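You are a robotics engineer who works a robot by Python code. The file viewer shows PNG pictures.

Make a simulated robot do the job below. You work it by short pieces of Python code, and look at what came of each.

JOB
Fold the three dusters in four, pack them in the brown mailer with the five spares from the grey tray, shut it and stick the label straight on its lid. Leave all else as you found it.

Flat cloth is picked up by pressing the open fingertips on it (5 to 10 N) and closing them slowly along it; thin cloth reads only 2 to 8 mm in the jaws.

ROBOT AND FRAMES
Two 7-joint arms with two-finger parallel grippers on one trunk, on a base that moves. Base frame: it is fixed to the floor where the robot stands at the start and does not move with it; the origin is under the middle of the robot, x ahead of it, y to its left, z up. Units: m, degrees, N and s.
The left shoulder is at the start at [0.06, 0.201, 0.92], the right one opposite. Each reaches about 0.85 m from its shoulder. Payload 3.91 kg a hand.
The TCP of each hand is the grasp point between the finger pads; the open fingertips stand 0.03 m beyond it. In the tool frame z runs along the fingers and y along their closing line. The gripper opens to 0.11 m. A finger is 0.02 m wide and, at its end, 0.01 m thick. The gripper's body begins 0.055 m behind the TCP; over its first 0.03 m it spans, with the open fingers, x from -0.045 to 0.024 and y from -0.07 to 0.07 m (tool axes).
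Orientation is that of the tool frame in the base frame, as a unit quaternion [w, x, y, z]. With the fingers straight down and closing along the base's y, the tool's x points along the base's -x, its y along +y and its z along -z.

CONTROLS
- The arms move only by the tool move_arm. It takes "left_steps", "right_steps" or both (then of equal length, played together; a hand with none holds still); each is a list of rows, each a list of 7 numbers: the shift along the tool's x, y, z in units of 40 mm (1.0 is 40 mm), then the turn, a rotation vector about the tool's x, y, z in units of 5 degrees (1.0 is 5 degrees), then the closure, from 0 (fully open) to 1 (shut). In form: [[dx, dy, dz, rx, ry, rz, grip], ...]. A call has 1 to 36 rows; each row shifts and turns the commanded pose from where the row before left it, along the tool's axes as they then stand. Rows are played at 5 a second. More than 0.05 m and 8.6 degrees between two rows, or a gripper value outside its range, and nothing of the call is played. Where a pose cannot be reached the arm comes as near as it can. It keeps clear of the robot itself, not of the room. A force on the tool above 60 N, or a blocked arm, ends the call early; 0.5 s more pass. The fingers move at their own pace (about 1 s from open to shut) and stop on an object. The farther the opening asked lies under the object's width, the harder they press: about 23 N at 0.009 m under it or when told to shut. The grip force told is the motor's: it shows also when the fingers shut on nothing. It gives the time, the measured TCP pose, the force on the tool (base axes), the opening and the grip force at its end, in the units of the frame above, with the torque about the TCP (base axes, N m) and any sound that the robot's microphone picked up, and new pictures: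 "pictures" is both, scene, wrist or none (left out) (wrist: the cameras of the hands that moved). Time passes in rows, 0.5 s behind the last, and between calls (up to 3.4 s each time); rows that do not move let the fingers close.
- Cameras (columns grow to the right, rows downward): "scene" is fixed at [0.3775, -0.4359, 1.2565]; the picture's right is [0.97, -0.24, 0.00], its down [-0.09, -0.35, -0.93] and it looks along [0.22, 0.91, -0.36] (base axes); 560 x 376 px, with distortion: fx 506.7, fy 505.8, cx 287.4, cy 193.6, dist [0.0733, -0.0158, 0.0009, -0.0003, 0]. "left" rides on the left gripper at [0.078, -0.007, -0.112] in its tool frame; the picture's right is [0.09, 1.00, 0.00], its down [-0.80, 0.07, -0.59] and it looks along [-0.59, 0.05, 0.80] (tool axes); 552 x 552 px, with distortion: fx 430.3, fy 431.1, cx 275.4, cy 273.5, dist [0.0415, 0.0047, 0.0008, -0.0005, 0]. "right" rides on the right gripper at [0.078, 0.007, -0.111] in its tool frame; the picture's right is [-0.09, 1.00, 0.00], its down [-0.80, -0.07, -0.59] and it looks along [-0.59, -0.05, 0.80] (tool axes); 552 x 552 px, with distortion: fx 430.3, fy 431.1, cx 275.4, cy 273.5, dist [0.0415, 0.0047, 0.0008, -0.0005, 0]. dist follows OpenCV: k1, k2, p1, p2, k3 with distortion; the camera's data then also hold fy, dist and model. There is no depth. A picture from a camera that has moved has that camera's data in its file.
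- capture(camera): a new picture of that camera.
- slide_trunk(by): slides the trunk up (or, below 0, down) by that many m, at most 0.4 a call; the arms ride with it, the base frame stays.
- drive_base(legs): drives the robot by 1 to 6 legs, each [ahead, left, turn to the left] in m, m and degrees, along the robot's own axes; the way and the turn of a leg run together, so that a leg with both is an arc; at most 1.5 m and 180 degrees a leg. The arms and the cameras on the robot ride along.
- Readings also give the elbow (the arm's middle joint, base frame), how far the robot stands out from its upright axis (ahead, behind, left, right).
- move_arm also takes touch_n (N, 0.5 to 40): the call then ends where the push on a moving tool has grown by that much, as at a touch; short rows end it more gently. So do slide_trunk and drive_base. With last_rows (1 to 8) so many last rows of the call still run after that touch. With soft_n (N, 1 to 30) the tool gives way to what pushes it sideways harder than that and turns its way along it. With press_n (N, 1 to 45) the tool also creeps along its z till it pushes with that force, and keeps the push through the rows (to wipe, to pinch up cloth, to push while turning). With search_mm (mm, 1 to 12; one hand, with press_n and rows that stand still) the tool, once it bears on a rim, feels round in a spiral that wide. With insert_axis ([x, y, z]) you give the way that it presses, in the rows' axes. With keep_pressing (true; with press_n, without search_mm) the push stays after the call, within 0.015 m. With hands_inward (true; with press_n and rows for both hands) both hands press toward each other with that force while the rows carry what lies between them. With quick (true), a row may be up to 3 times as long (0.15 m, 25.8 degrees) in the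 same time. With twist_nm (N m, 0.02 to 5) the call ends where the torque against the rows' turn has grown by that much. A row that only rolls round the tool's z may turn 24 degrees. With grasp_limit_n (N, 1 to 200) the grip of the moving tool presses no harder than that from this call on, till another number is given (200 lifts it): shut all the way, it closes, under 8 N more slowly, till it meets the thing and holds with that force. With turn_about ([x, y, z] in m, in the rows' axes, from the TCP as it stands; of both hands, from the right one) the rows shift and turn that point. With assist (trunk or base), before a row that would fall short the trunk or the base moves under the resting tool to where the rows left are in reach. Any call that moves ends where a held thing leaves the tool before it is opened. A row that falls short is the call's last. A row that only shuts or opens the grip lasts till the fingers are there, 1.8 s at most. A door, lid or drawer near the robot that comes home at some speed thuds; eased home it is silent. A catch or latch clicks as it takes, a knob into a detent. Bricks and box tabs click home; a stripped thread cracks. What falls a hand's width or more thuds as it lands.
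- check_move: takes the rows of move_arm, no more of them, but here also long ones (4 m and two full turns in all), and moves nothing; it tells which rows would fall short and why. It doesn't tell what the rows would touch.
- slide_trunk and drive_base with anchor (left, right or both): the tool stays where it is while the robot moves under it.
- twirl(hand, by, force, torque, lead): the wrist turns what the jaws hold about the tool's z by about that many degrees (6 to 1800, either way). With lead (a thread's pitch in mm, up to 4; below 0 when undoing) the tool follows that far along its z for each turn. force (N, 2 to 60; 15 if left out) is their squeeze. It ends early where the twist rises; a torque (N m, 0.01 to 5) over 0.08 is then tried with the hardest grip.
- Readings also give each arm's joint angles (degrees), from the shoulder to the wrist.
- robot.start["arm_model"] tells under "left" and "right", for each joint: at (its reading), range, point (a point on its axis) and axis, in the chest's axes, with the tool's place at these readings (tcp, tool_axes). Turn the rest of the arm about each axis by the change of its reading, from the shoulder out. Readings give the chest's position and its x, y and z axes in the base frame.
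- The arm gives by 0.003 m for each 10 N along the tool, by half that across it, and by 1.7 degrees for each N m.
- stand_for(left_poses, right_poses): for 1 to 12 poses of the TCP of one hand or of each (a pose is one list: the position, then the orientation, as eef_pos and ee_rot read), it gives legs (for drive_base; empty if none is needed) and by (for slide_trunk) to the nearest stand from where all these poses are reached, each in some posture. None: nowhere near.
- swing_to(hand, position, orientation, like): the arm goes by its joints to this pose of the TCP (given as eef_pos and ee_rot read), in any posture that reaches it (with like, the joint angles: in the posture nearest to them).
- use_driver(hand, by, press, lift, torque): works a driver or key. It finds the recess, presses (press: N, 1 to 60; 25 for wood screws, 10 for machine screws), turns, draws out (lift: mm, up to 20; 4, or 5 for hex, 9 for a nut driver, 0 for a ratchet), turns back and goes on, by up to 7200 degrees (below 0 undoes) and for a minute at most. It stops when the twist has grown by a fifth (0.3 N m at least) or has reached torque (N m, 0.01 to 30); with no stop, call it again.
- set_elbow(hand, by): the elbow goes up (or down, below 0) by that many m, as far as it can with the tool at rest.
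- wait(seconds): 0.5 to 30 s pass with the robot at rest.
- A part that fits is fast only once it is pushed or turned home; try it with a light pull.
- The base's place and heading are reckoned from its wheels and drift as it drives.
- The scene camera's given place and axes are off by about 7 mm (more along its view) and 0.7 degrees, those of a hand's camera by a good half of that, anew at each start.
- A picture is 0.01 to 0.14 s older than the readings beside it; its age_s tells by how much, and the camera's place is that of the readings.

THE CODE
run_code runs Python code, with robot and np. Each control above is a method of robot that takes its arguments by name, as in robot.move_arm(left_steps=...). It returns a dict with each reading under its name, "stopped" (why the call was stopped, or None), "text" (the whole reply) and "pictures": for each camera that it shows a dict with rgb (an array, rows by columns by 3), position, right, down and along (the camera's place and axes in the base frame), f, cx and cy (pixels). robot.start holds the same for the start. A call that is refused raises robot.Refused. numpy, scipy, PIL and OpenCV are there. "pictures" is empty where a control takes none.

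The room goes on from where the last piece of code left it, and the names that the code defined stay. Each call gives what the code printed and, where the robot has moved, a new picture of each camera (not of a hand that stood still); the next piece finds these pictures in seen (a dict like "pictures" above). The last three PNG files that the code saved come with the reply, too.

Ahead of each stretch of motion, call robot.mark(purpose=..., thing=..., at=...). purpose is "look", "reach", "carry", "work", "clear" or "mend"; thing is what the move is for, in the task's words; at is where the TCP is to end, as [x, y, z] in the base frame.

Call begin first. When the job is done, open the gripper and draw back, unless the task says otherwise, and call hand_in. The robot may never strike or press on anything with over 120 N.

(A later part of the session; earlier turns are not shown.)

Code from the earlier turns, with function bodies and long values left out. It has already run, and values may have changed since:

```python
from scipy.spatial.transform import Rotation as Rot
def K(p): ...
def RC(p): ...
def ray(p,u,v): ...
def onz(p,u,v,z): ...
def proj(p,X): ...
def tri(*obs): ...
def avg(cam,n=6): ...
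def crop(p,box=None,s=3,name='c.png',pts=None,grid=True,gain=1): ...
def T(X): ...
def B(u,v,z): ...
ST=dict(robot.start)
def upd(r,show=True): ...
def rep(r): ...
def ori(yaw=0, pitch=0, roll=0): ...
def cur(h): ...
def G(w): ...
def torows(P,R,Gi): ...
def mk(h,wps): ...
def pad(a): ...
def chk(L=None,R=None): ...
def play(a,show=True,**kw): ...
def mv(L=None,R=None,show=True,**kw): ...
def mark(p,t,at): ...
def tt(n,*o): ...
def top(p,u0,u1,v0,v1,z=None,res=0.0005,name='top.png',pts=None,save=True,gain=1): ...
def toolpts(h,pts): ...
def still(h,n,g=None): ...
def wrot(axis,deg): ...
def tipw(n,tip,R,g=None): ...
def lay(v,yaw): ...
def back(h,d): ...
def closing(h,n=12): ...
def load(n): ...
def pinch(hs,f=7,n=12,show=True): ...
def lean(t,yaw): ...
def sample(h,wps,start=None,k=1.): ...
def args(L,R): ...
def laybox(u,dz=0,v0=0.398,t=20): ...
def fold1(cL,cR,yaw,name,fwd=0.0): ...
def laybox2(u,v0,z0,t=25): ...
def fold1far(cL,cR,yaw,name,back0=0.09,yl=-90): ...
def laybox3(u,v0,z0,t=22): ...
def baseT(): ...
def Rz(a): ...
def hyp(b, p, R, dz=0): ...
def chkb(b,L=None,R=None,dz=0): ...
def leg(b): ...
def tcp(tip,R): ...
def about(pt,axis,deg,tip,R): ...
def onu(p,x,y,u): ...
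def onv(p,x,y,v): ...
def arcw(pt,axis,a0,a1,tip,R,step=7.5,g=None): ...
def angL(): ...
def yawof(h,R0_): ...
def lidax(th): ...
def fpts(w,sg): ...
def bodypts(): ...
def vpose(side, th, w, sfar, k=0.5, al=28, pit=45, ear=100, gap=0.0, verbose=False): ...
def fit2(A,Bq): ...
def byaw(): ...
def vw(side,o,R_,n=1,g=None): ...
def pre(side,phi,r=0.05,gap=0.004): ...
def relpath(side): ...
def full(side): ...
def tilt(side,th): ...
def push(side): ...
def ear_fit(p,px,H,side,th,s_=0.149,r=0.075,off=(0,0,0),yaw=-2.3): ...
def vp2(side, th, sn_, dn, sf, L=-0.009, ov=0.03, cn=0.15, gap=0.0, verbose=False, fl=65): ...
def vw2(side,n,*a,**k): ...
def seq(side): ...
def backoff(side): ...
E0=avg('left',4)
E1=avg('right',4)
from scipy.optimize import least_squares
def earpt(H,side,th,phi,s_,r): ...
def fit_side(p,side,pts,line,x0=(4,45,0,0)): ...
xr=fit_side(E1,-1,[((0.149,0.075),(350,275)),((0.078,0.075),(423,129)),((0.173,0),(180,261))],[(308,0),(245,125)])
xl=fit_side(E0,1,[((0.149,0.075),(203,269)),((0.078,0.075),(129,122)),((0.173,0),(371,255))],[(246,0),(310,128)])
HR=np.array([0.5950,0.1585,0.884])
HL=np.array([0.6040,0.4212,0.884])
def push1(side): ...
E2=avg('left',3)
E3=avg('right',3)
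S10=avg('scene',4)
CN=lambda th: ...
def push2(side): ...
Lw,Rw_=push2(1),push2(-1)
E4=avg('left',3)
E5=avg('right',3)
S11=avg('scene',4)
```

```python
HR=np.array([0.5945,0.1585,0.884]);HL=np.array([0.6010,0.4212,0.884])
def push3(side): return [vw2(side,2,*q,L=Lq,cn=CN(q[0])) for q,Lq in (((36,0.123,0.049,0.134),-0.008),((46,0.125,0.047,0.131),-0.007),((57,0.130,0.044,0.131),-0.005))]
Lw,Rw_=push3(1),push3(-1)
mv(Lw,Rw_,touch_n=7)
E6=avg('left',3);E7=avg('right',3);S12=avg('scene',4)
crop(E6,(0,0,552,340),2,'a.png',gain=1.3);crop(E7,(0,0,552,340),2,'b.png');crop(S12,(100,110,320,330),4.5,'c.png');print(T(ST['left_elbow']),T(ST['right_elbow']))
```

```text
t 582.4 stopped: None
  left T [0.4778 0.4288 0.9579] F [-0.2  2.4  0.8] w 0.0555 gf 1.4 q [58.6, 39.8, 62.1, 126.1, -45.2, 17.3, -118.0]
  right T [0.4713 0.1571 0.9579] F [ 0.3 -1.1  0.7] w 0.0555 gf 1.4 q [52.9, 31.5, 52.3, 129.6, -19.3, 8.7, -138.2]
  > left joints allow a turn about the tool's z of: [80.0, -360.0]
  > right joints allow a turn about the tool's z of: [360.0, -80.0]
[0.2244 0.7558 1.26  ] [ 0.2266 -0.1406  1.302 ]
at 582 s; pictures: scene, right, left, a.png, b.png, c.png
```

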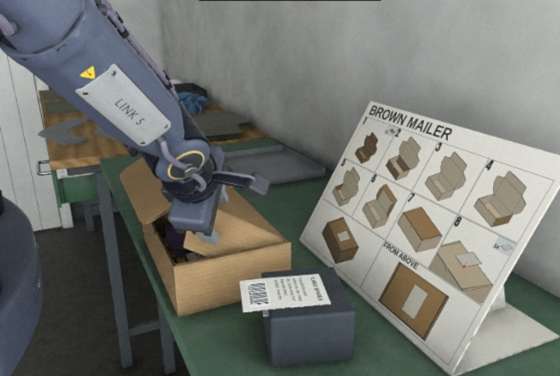

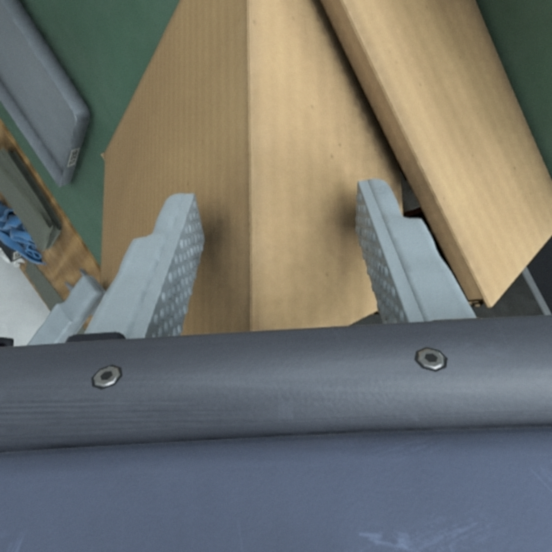

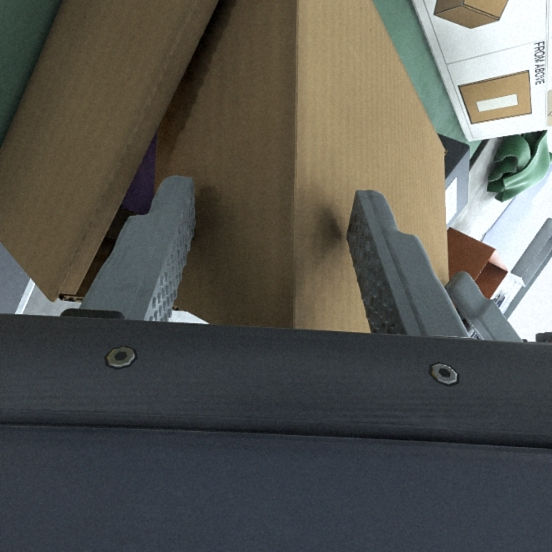

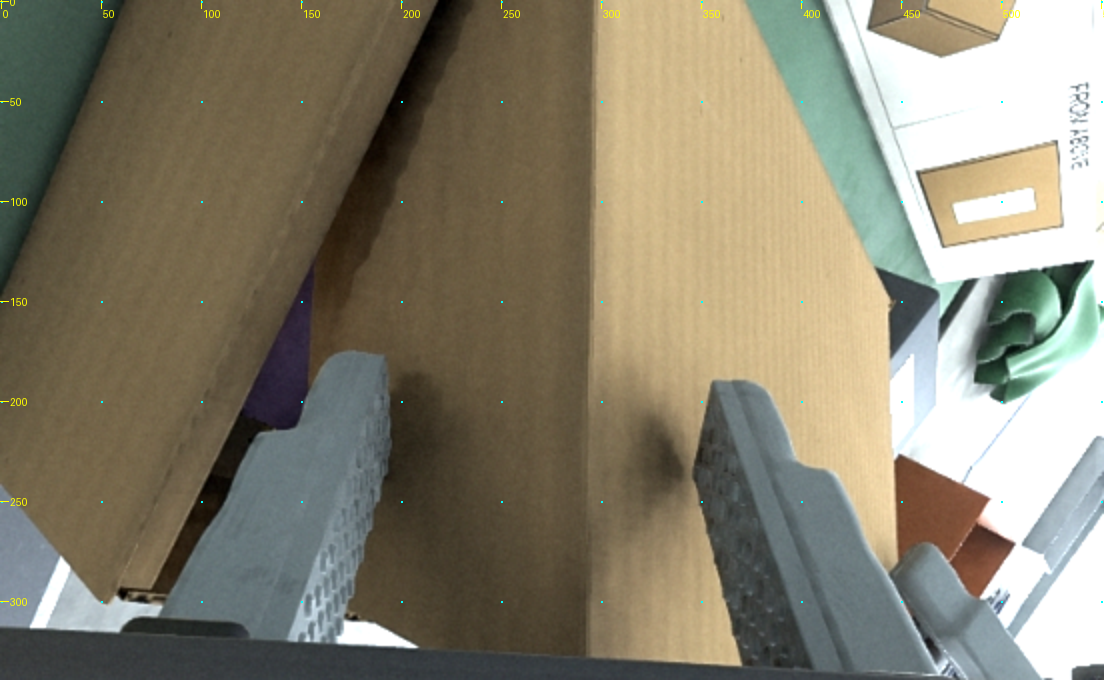

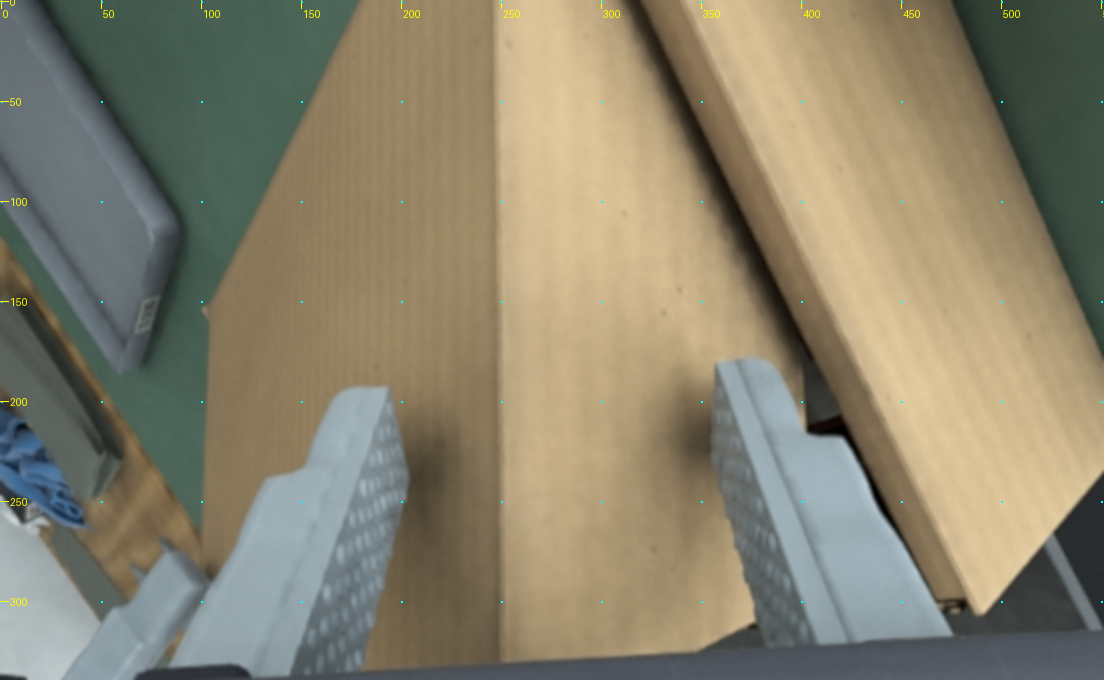

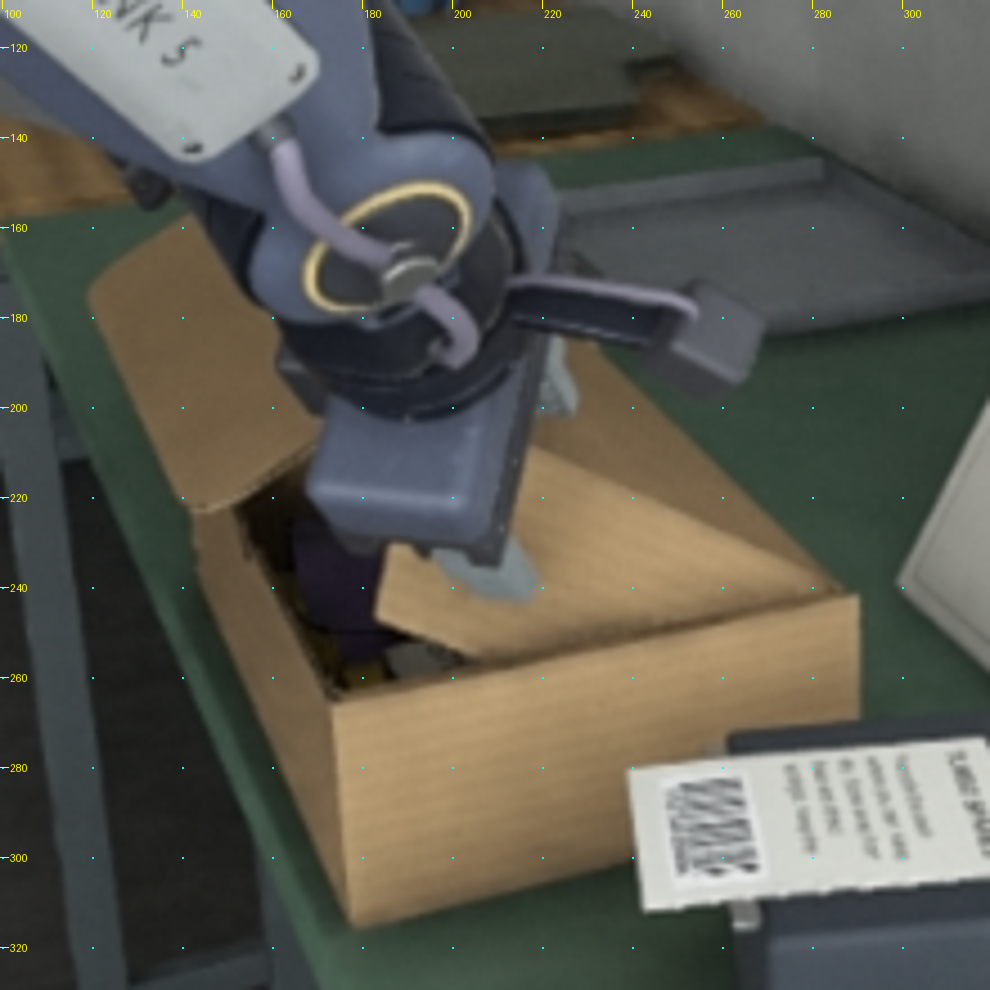

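```python
HR=np.array([0.5928,0.158,0.884]);HL=np.array([0.5985,0.4207,0.884]);print(byaw())
def HC(v): return HR+(HL-HR)*(v-HR[1])/(HL[1]-HR[1])
# holder: swing about the far fingertip
pR,RR0=cur('right');wR=ST['right_gripper_width']
cR=np.array([-0.0105,-wR/2,0.03]);PF=pR+RR0@cR;print('far tip',PF)
s57=Rz(byaw())@lidax(57)[0]
for a in (-50,50):
    Rn=wrot(s57,a)@RR0;print(a,(-Rn[:,2]).round(2),Rn[:,1].round(2),Rn[:,0].round(2))
RP=wrot((0,1,0),-15)@ori(-95,15)
print('left turn',np.degrees(Rot.from_matrix(cur('left')[1].T@RP).magnitude()),-RP[:,2])
def pusher(th,phi,r,v=0.30,gap=0.0,R_=None,verbose=False):
    R_=RP if R_ is None else R_
    M=Rz(byaw());s,n=lidax(th);s=M@s;n=M@n;ph=np.radians(phi);f=s*np.cos(ph)+n*np.sin(ph);no=s*np.sin(ph)-n*np.cos(ph)
    C=HC(v)+0.181*s;P=np.vstack([fpts(0.004,1),fpts(0.004,-1)])@R_.T;j=np.argmin(P@no)
    o=C+f*r+no*(0.0015+gap)-P[j]
    if verbose:
        Bp=bodypts()@R_.T+o;print('th',th,'phi',phi,'flap tip',(C+f*0.077).round(4),'finger low %.3f'%(P+o)[:,2].min(),'body above crease %.3f'%(Bp[:,2].min()-C[2]),'tcp',o.round(3))
    return o
for q in ((57,65,0.064),(57,88,0.065),(57,110,0.066),(61,110,0.066),(64,110,0.064),(68,108,0.055)): pusher(*q,verbose=True)
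print('front wall inner u',HC(0.30)[0]-0.1795)
chkb(None,[(np.array([0.47,0.48,1.0]),cur('left')[1])]+[(pusher(*q),RP) for q in ((57,60,0.064),(57,88,0.065),(57,110,0.066),(64,110,0.064))],None)
```

```text
-1.2429946946676593
far tip [0.4868 0.1963 0.9565]
-50 [-0.72 -0.66  0.21] [-0.5   0.28 -0.82] [ 0.49 -0.69 -0.53]
50 [-0.21 -0.08  0.97] [-0.05 -0.99 -0.09] [ 0.98 -0.07  0.2 ]
left turn 53.36770608756838 [-0.2282  0.2578  0.9389]
th 57 phi 65 flap tip [0.3788 0.3047 0.9418] finger low 0.946 body above crease 0.024 tcp [0.373 0.303 0.978]
th 57 phi 88 flap tip [0.4    0.3043 0.9195] finger low 0.926 body above crease 0.004 tcp [0.39  0.302 0.959]
th 57 phi 110 flap tip [0.4268 0.3037 0.9076] finger low 0.909 body above crease -0.013 tcp [0.409 0.301 0.941]
th 61 phi 110 flap tip [0.4256 0.3037 0.8957] finger low 0.897 body above crease -0.014 tcp [0.407 0.301 0.93 ]
th 64 phi 110 flap tip [0.4252 0.3037 0.8868] finger low 0.890 body above crease -0.013 tcp [0.406 0.301 0.923]
th 68 phi 108 flap tip [0.4227 0.3038 0.875 ] finger low 0.887 body above crease -0.004 tcp [0.404 0.301 0.92 ]
front wall inner u 0.4163810810810811
every row is in reach
at 582 s; pictures: scene
```

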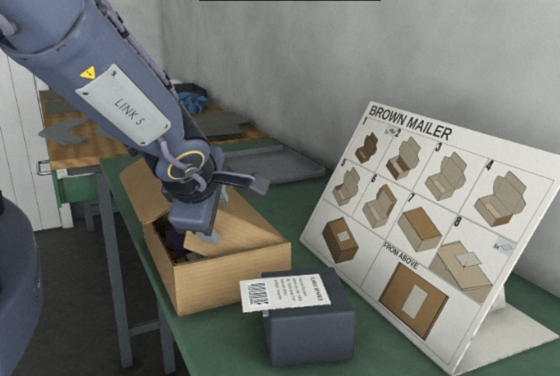

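```python
Rw_=[]
for k in range(1,9):
    Rn=wrot(s57,50*k/8)@RR0;Rw_.append((1.5,PF-Rn@cR,Rn,None))
RH=Rn
pL,RL0=cur('left')
Rm=RL0@Rot.from_rotvec(0.6*Rot.from_matrix(RL0.T@RP).as_rotvec()).as_matrix()
Lw=[(3,pL+[0.0,0.028,0.022],RL0,None),(4,np.array([0.42,0.42,1.035]),Rm,G(0.03)),(3,pusher(57,65,0.064,v=0.32,gap=0.028),RP,G(0.008)),(2,pusher(57,65,0.064,gap=0.012),RP,G(0.004))]
mark('reach','tuck flap of the mailer',Lw[-1][1])
chk(Lw,Rw_);mv(Lw,Rw_)
F0=avg('left',4);F1=avg('right',3);S13=avg('scene',4)
crop(F0,(0,0,552,340),2.2,'a.png',gain=1.3);crop(F1,(0,0,552,340),2,'b.png');crop(S13,(100,110,320,330),4.5,'c.png');print(T(ST['left_elbow']),T(ST['right_elbow']))
```

```text
left_steps 13 max step 0.0444 7.4
right_steps 13 max step 0.0028000000000000004 3.85
every row is in reach
t 586.0 stopped: None
  left T [0.367  0.3021 0.9889] F [0.2 0.3 0.2] w 0.0129 gf 0.0 q [6.0, 28.0, 52.9, 131.7, -59.8, 40.2, -7.1]
  right T [0.4898 0.166  0.986 ] F [ 0.6 -0.1  1.2] w 0.055 gf 0.1 q [10.2, 25.7, 31.6, 115.1, -47.0, 45.6, -125.3]
  > left joints allow a turn about the tool's z of: [180.0, -280.0]
  > right joints allow a turn about the tool's z of: [360.0, -60.0]
[0.27  0.611 1.354] [ 0.2639 -0.0382  1.356 ]
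at 586 s; pictures: scene, right, left, a.png, b.png, c.png
```

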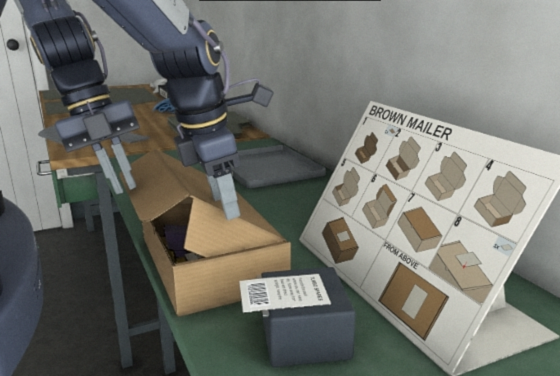

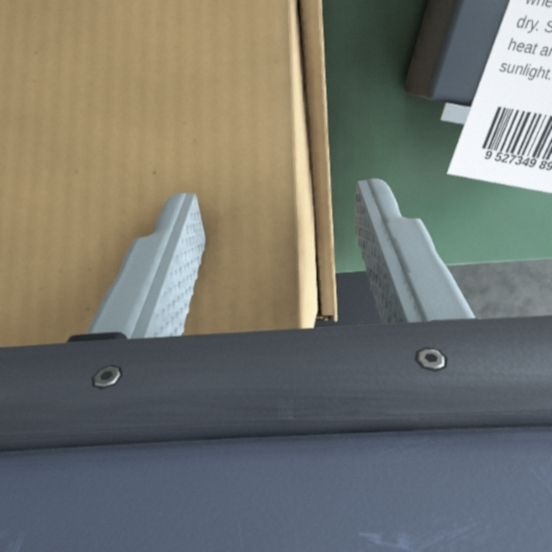

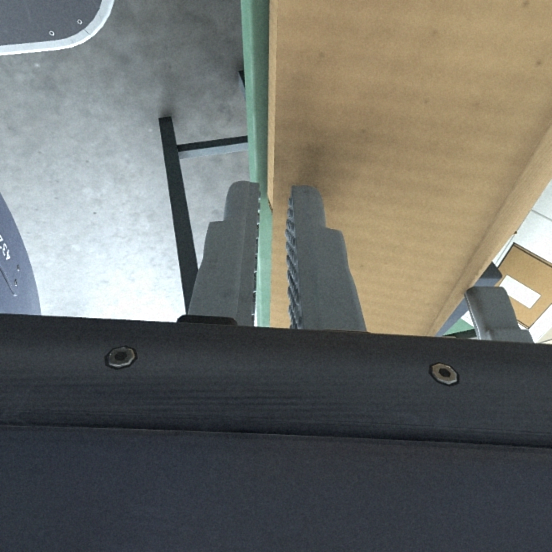

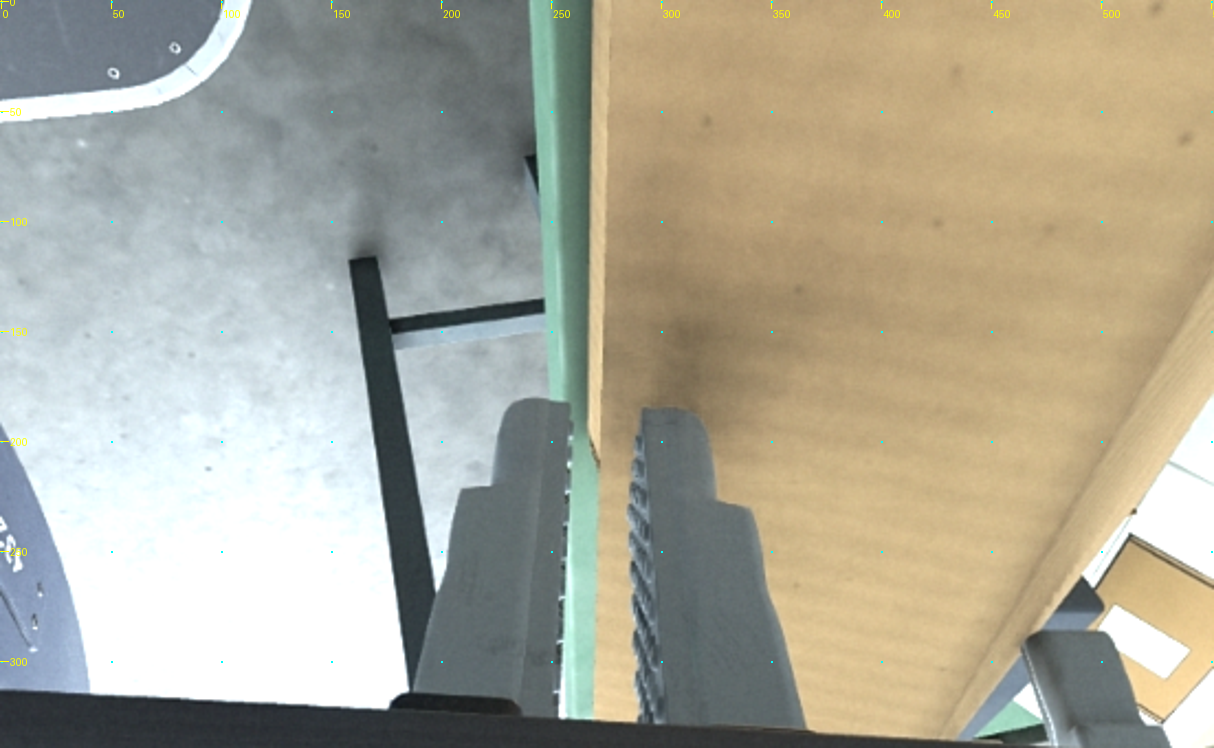

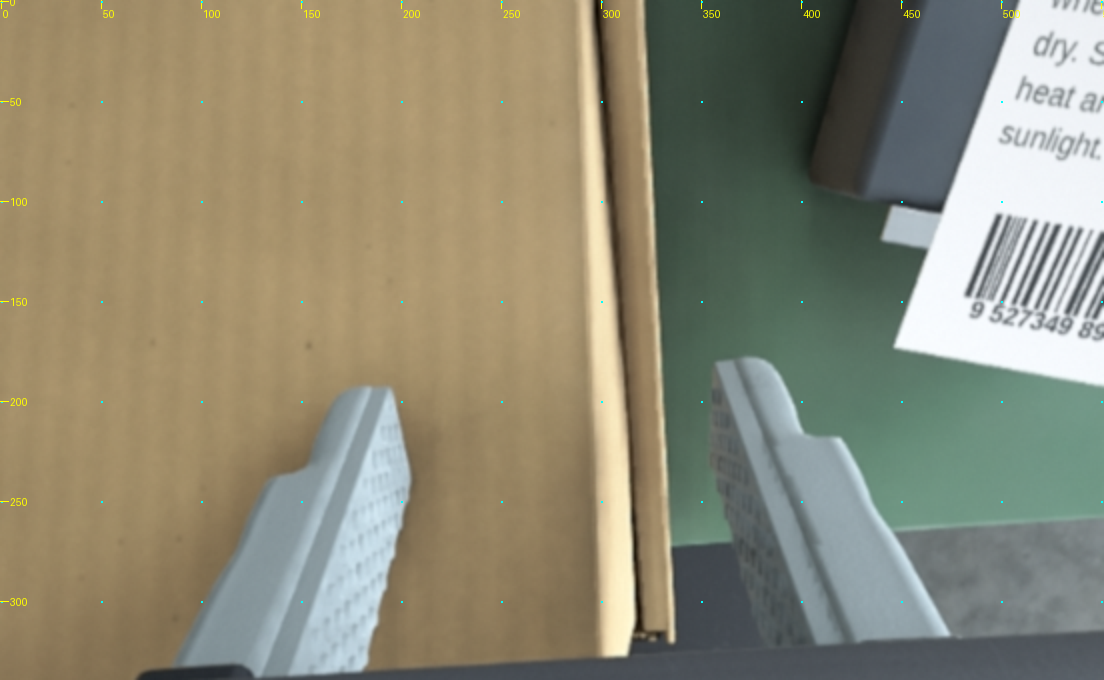

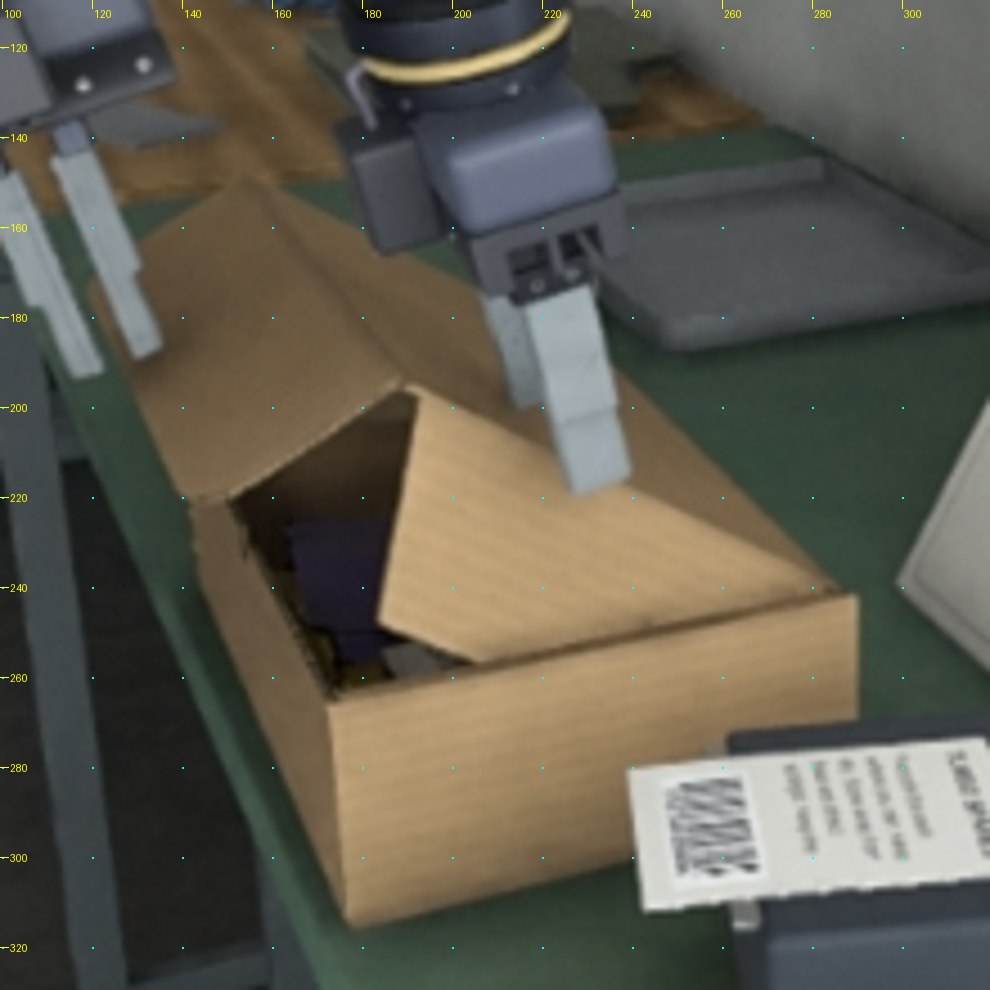

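```python
r=robot.capture(camera='left');print({k:r[k] for k in r if 'gripper' in k or 'eef' in k})
F0=avg('left',4);S13=avg('scene',6)
OFF=np.array([0.008,0.007,0.005])
def flappt(th,phi,r,v):
    M=Rz(byaw());s,n=lidax(th);s=M@s;n=M@n;ph=np.radians(phi);return HC(v)+0.181*s+r*(s*np.cos(ph)+n*np.sin(ph))
def boxpt(d,v,z=0.884): 
    p=HC(v)+Rz(byaw())@np.array([-d,0,0]);p[2]=z;return p
def over(th,phi):
    P=[flappt(th,phi,0,0.16),flappt(th,phi,0,0.418),flappt(th,phi,0.077,0.19),flappt(th,phi,0.077,0.30),flappt(th,phi,0.077,0.39),flappt(th,phi,0.05,0.163),boxpt(0.183,0.143),boxpt(0.183,0.435),boxpt(0.183,0.29),boxpt(-0.002,0.143)]
    return P
P=over(57,62)
crop(S13,(100,130,300,290),5,'a.png',pts=proj(S13,[B(*(p+OFF)) for p in P]))
crop(F0,(180,0,552,340),3,'b.png',pts=proj(F0,[B(*p) for p in P+[flappt(57,62,0.077,0.33),flappt(57,62,0,0.25),flappt(57,62,0,0.2)]]))
```

```text
{}
at 586 s; pictures: a.png, b.png
```

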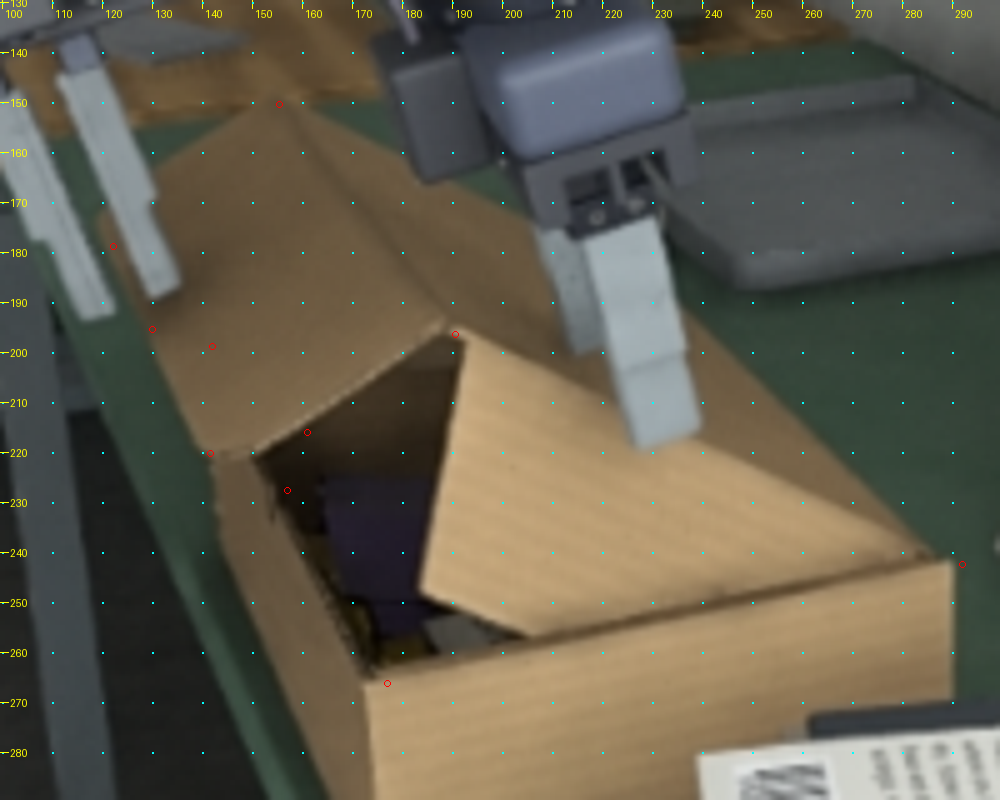

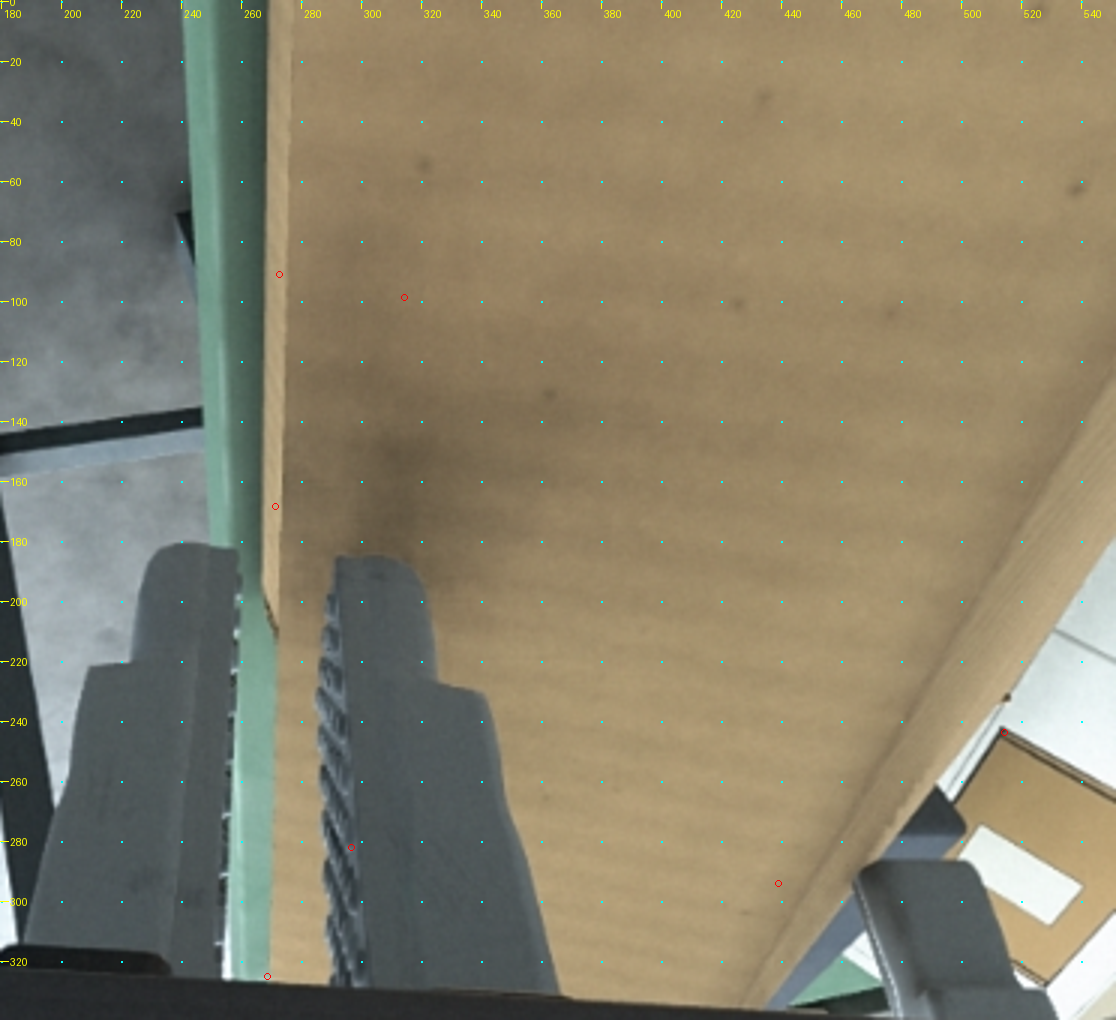

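```python
print('FR outer',T(onz(F1,336.5,320,0.884)),'FR inner',T(onz(F1,316,314,0.884)))
def pusher(th,phi,r,v=0.30,gap=0.0,R_=None,verbose=False):
    R_=RP if R_ is None else R_
    M=Rz(byaw());s,n=lidax(th);s=M@s;n=M@n;ph=np.radians(phi);f=s*np.cos(ph)+n*np.sin(ph);no=s*np.sin(ph)-n*np.cos(ph)
    C=HC(v)+0.181*s;P=np.vstack([fpts(0.0,1),fpts(0.0,-1)])@R_.T;j=np.argmin(P@no)
    return C+f*r+no*(0.0015+gap)-P[j]
Lw=[(3,pusher(57,62,0.065,gap=0.003),RP,1.0)]+[(2,pusher(57,a,0.065),RP,None) for a in (72,84,96,106,112)]
mark('work','tuck flap of the mailer',Lw[-1][1])
mv(L=Lw,touch_n=7)
F2=avg('left',4);F3=avg('right',3);S14=avg('scene',4)
crop(F2,(100,0,552,340),2.4,'a.png',gain=1.2,pts=proj(F2,[B(*p) for p in over(57,112)]));crop(S14,(100,130,300,330),5,'c.png');print(T(ST['left_elbow']),T(ST['right_elbow']))
```

```text
FR outer [0.4069 0.1521 0.884 ] FR inner [0.412  0.1639 0.884 ]
t 589.8 stopped: None
  left T [0.4134 0.3013 0.9434] F [-1.3  0.7  1. ] w 0.0 gf 15.5 q [4.1, 37.7, 42.3, 126.9, -72.5, 36.4, -4.8]
  right T [0.4895 0.166  0.9854] F [-0.5 -0.2 -0.5] w 0.055 gf 0.0 q [10.2, 25.7, 31.6, 115.1, -47.0, 45.6, -125.3]
  > left joints allow a turn about the tool's z of: [170.0, -300.0]
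[0.3197 0.5993 1.325 ] [ 0.2639 -0.0382  1.356 ]
at 590 s; pictures: scene, left, a.png, c.png
```

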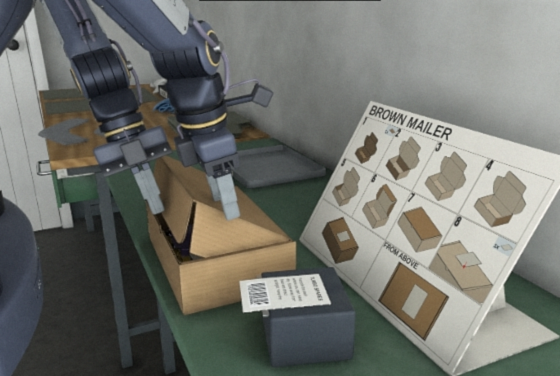

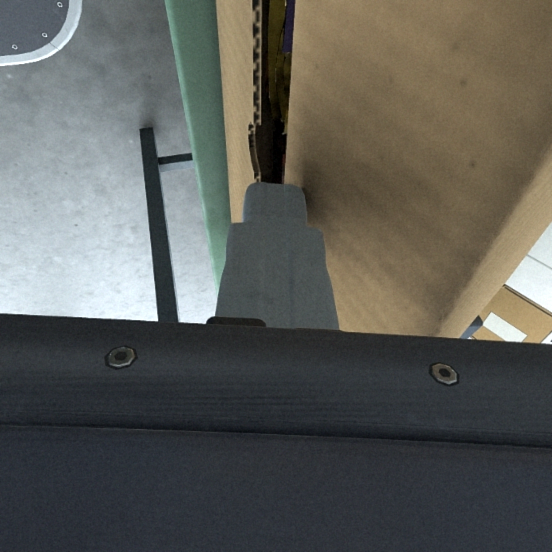

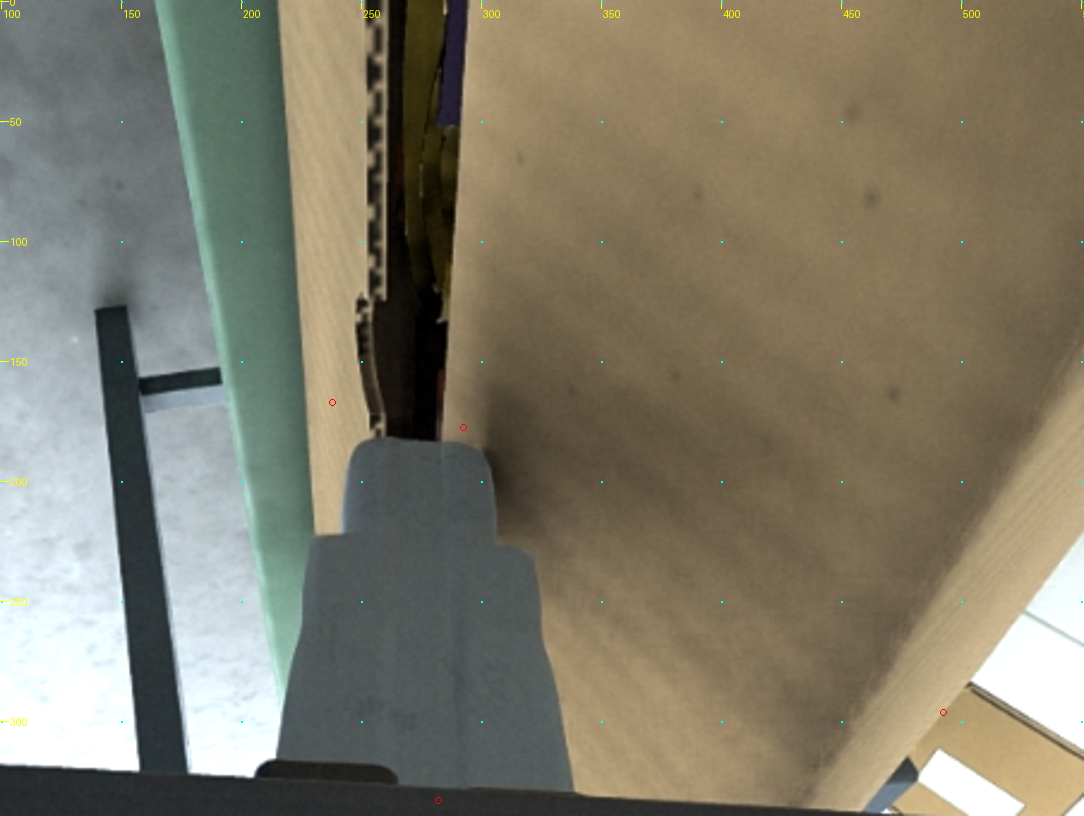

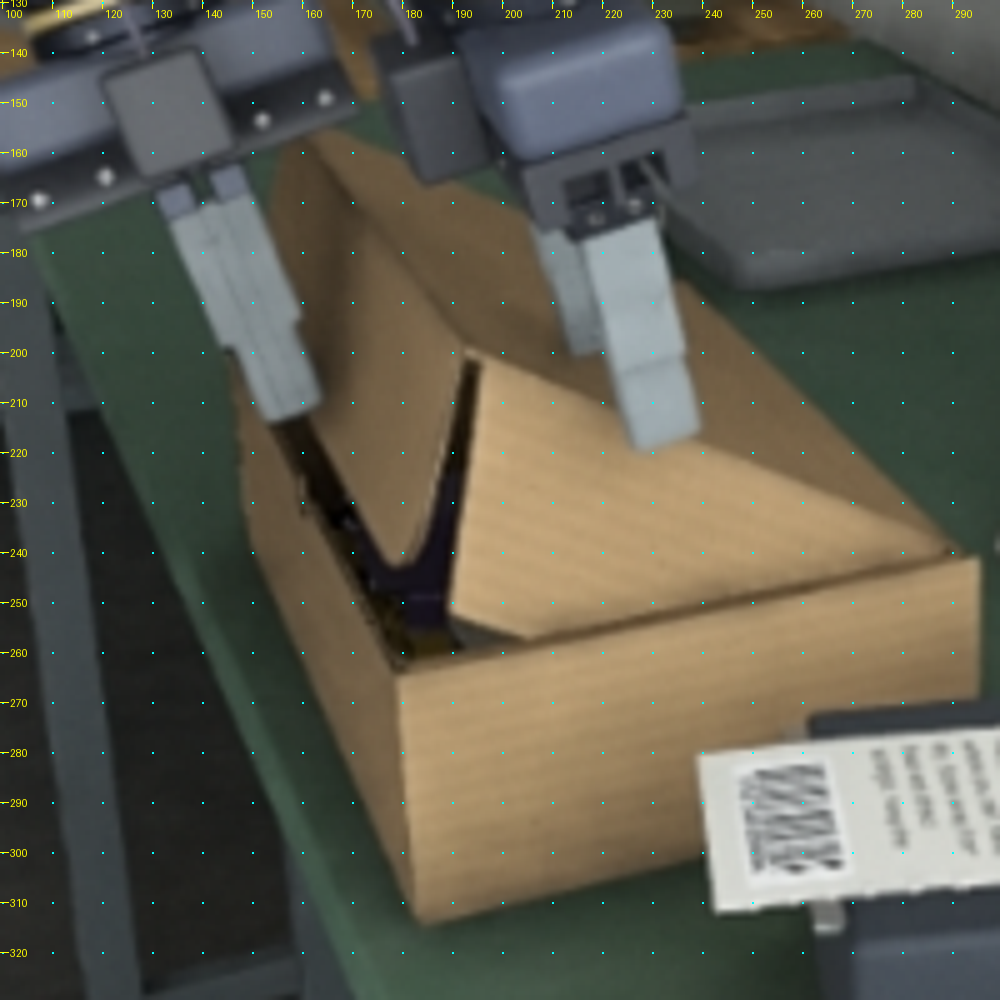

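```python
print(T(F2['position']))
for q in ((260.5,2),(259.5,120)): print('wall inner',T(onz(F2,*q,0.884)))
for z in (0.895,0.90,0.905):
    print(z,[T(onz(F2,*q,z)).round(4) for q in ((294,2),(283.5,178))])
dU=np.array(T(onz(S14,179,264.5,0.889)))-T(onz(S13,172.7,265.5,0.889));print(dU,np.array(T(onz(S14,295.3,241,0.889)))-T(onz(S13,290.2,241.8,0.889)))
HR=np.array([0.6010,0.158,0.884]);HL=np.array([0.6065,0.4207,0.884])
OFF=np.array([0.005,0.006,0.005])
for th_,ph in ((59,106),(60,106),(61,106),(60,103),(60,109)):
    P=over(th_,ph);print(th_,ph,proj(S14,[B(*(p+OFF)) for p in P[:3]]).round(1).tolist(),proj(F2,[B(*flappt(th_,ph,0.077,v)) for v in (0.35,0.30)]).round(1).tolist(),P[3].round(4))
crop(S14,(140,180,220,280),10,'a.png',pts=proj(S14,[B(*(p+OFF)) for p in over(60,106)]),gain=1.4)
```

```text
[0.3933 0.4059 1.028 ]
wall inner [0.4238 0.3531 0.884 ]
wall inner [0.4223 0.3141 0.884 ]
0.895 [array([0.4312, 0.3563, 0.895 ]), array([0.4292, 0.2941, 0.895 ])]
0.9 [array([0.4298, 0.3582, 0.9   ]), array([0.4278, 0.2983, 0.9   ])]
0.905 [array([0.4284, 0.36  , 0.905 ]), array([0.4265, 0.3025, 0.905 ])]
[ 0.009  -0.0011  0.    ] [ 0.0087 -0.001   0.    ]
59 106 [[192.4, 199.8], [156.7, 153.3], [177.7, 240.2]] [[296.7, 24.5], [288.5, 170.8]] [0.4289 0.3037 0.9028]
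60 106 [[191.4, 201.7], [155.9, 154.8], [177.7, 242.0]] [[292.9, 19.9], [285.7, 165.9]] [0.4286 0.3037 0.8998]
61 106 [[190.5, 203.7], [155.2, 156.3], [177.6, 243.8]] [[289.2, 15.5], [283.0, 161.1]] [0.4284 0.3037 0.8967]
60 103 [[191.4, 201.7], [155.9, 154.8], [175.1, 241.9]] [[280.5, 22.7], [276.4, 169.0]] [0.4247 0.3038 0.9009]
60 109 [[191.4, 201.7], [155.9, 154.8], [180.3, 242.0]] [[305.3, 17.6], [295.1, 163.1]] [0.4326 0.3036 0.8989]
at 590 s; pictures: a.png
```

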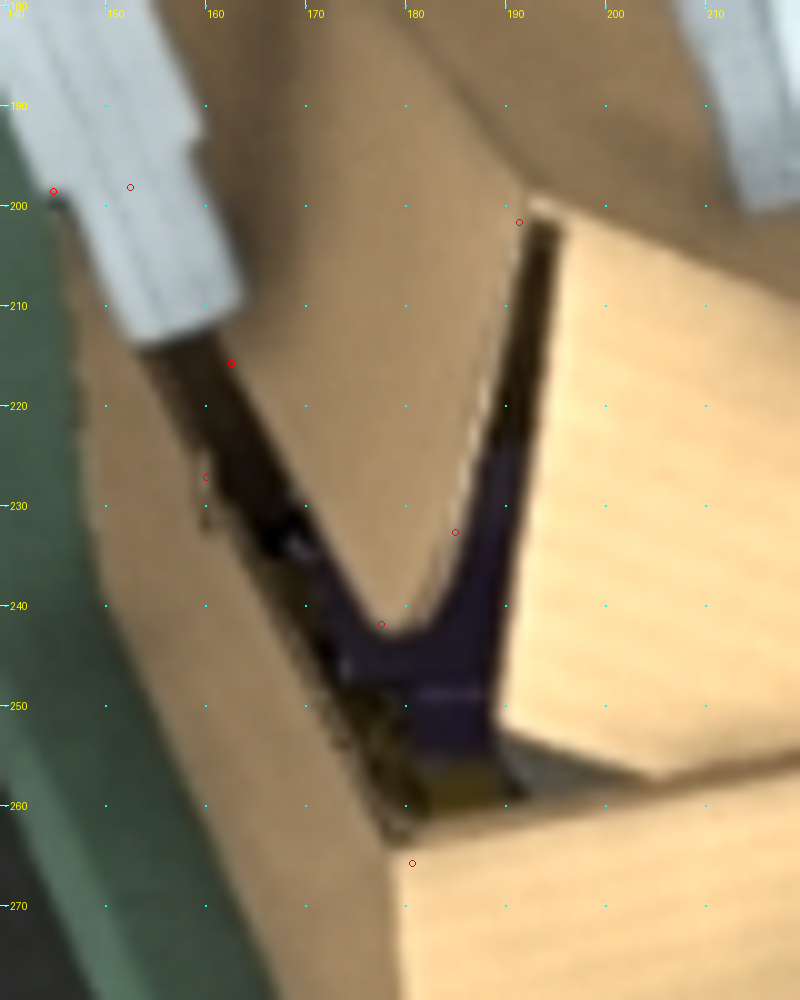

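```python
RH=cur('right')[1]
def holder(th,s_=0.138,v=0.1963):
    M=Rz(byaw());s,n=lidax(th);return HC(v)+M@(s*s_-n*0.0015)-RH@cR
print(cur('right')[0],holder(58.5,0.136))
pL=cur('left')[0]
Lw=[(2,pL+[0.0008,0,-0.008],None,None),(2,pL+[0.001,0,-0.0175],None,None),(3,pL+[0.0,0,-0.019],None,None)]
Rw_=[(2,holder(62),None,None),(2,holder(65.5),None,None),(3,holder(70),None,None)]
mark('work','lid of the mailer',Rw_[-1][1])
mv(Lw,Rw_,touch_n=6)
F4=avg('left',4);S15=avg('scene',4)
crop(F4,(100,0,552,340),2.4,'a.png',gain=1.2);crop(S15,(100,130,310,330),5,'c.png')
```

```text
[0.4895 0.166  0.9854] [0.4892 0.168  0.9852]
t 591.6 stopped: None
  left T [0.4134 0.3012 0.9238] F [-0.8  1.1 -1. ] w 0.0 gf 15.2 q [3.3, 40.8, 39.6, 127.6, -79.3, 35.0, 0.5]
  right T [0.4755 0.1688 0.963 ] F [ 1.2 -0.9  2.4] w 0.0549 gf 0.0 q [8.9, 26.9, 29.3, 119.2, -51.3, 41.1, -120.1]
  > left joints allow a turn about the tool's z of: [170.0, -310.0]
  > right joints allow a turn about the tool's z of: [360.0, -60.0]
at 592 s; pictures: scene, right, left, a.png, c.png
```

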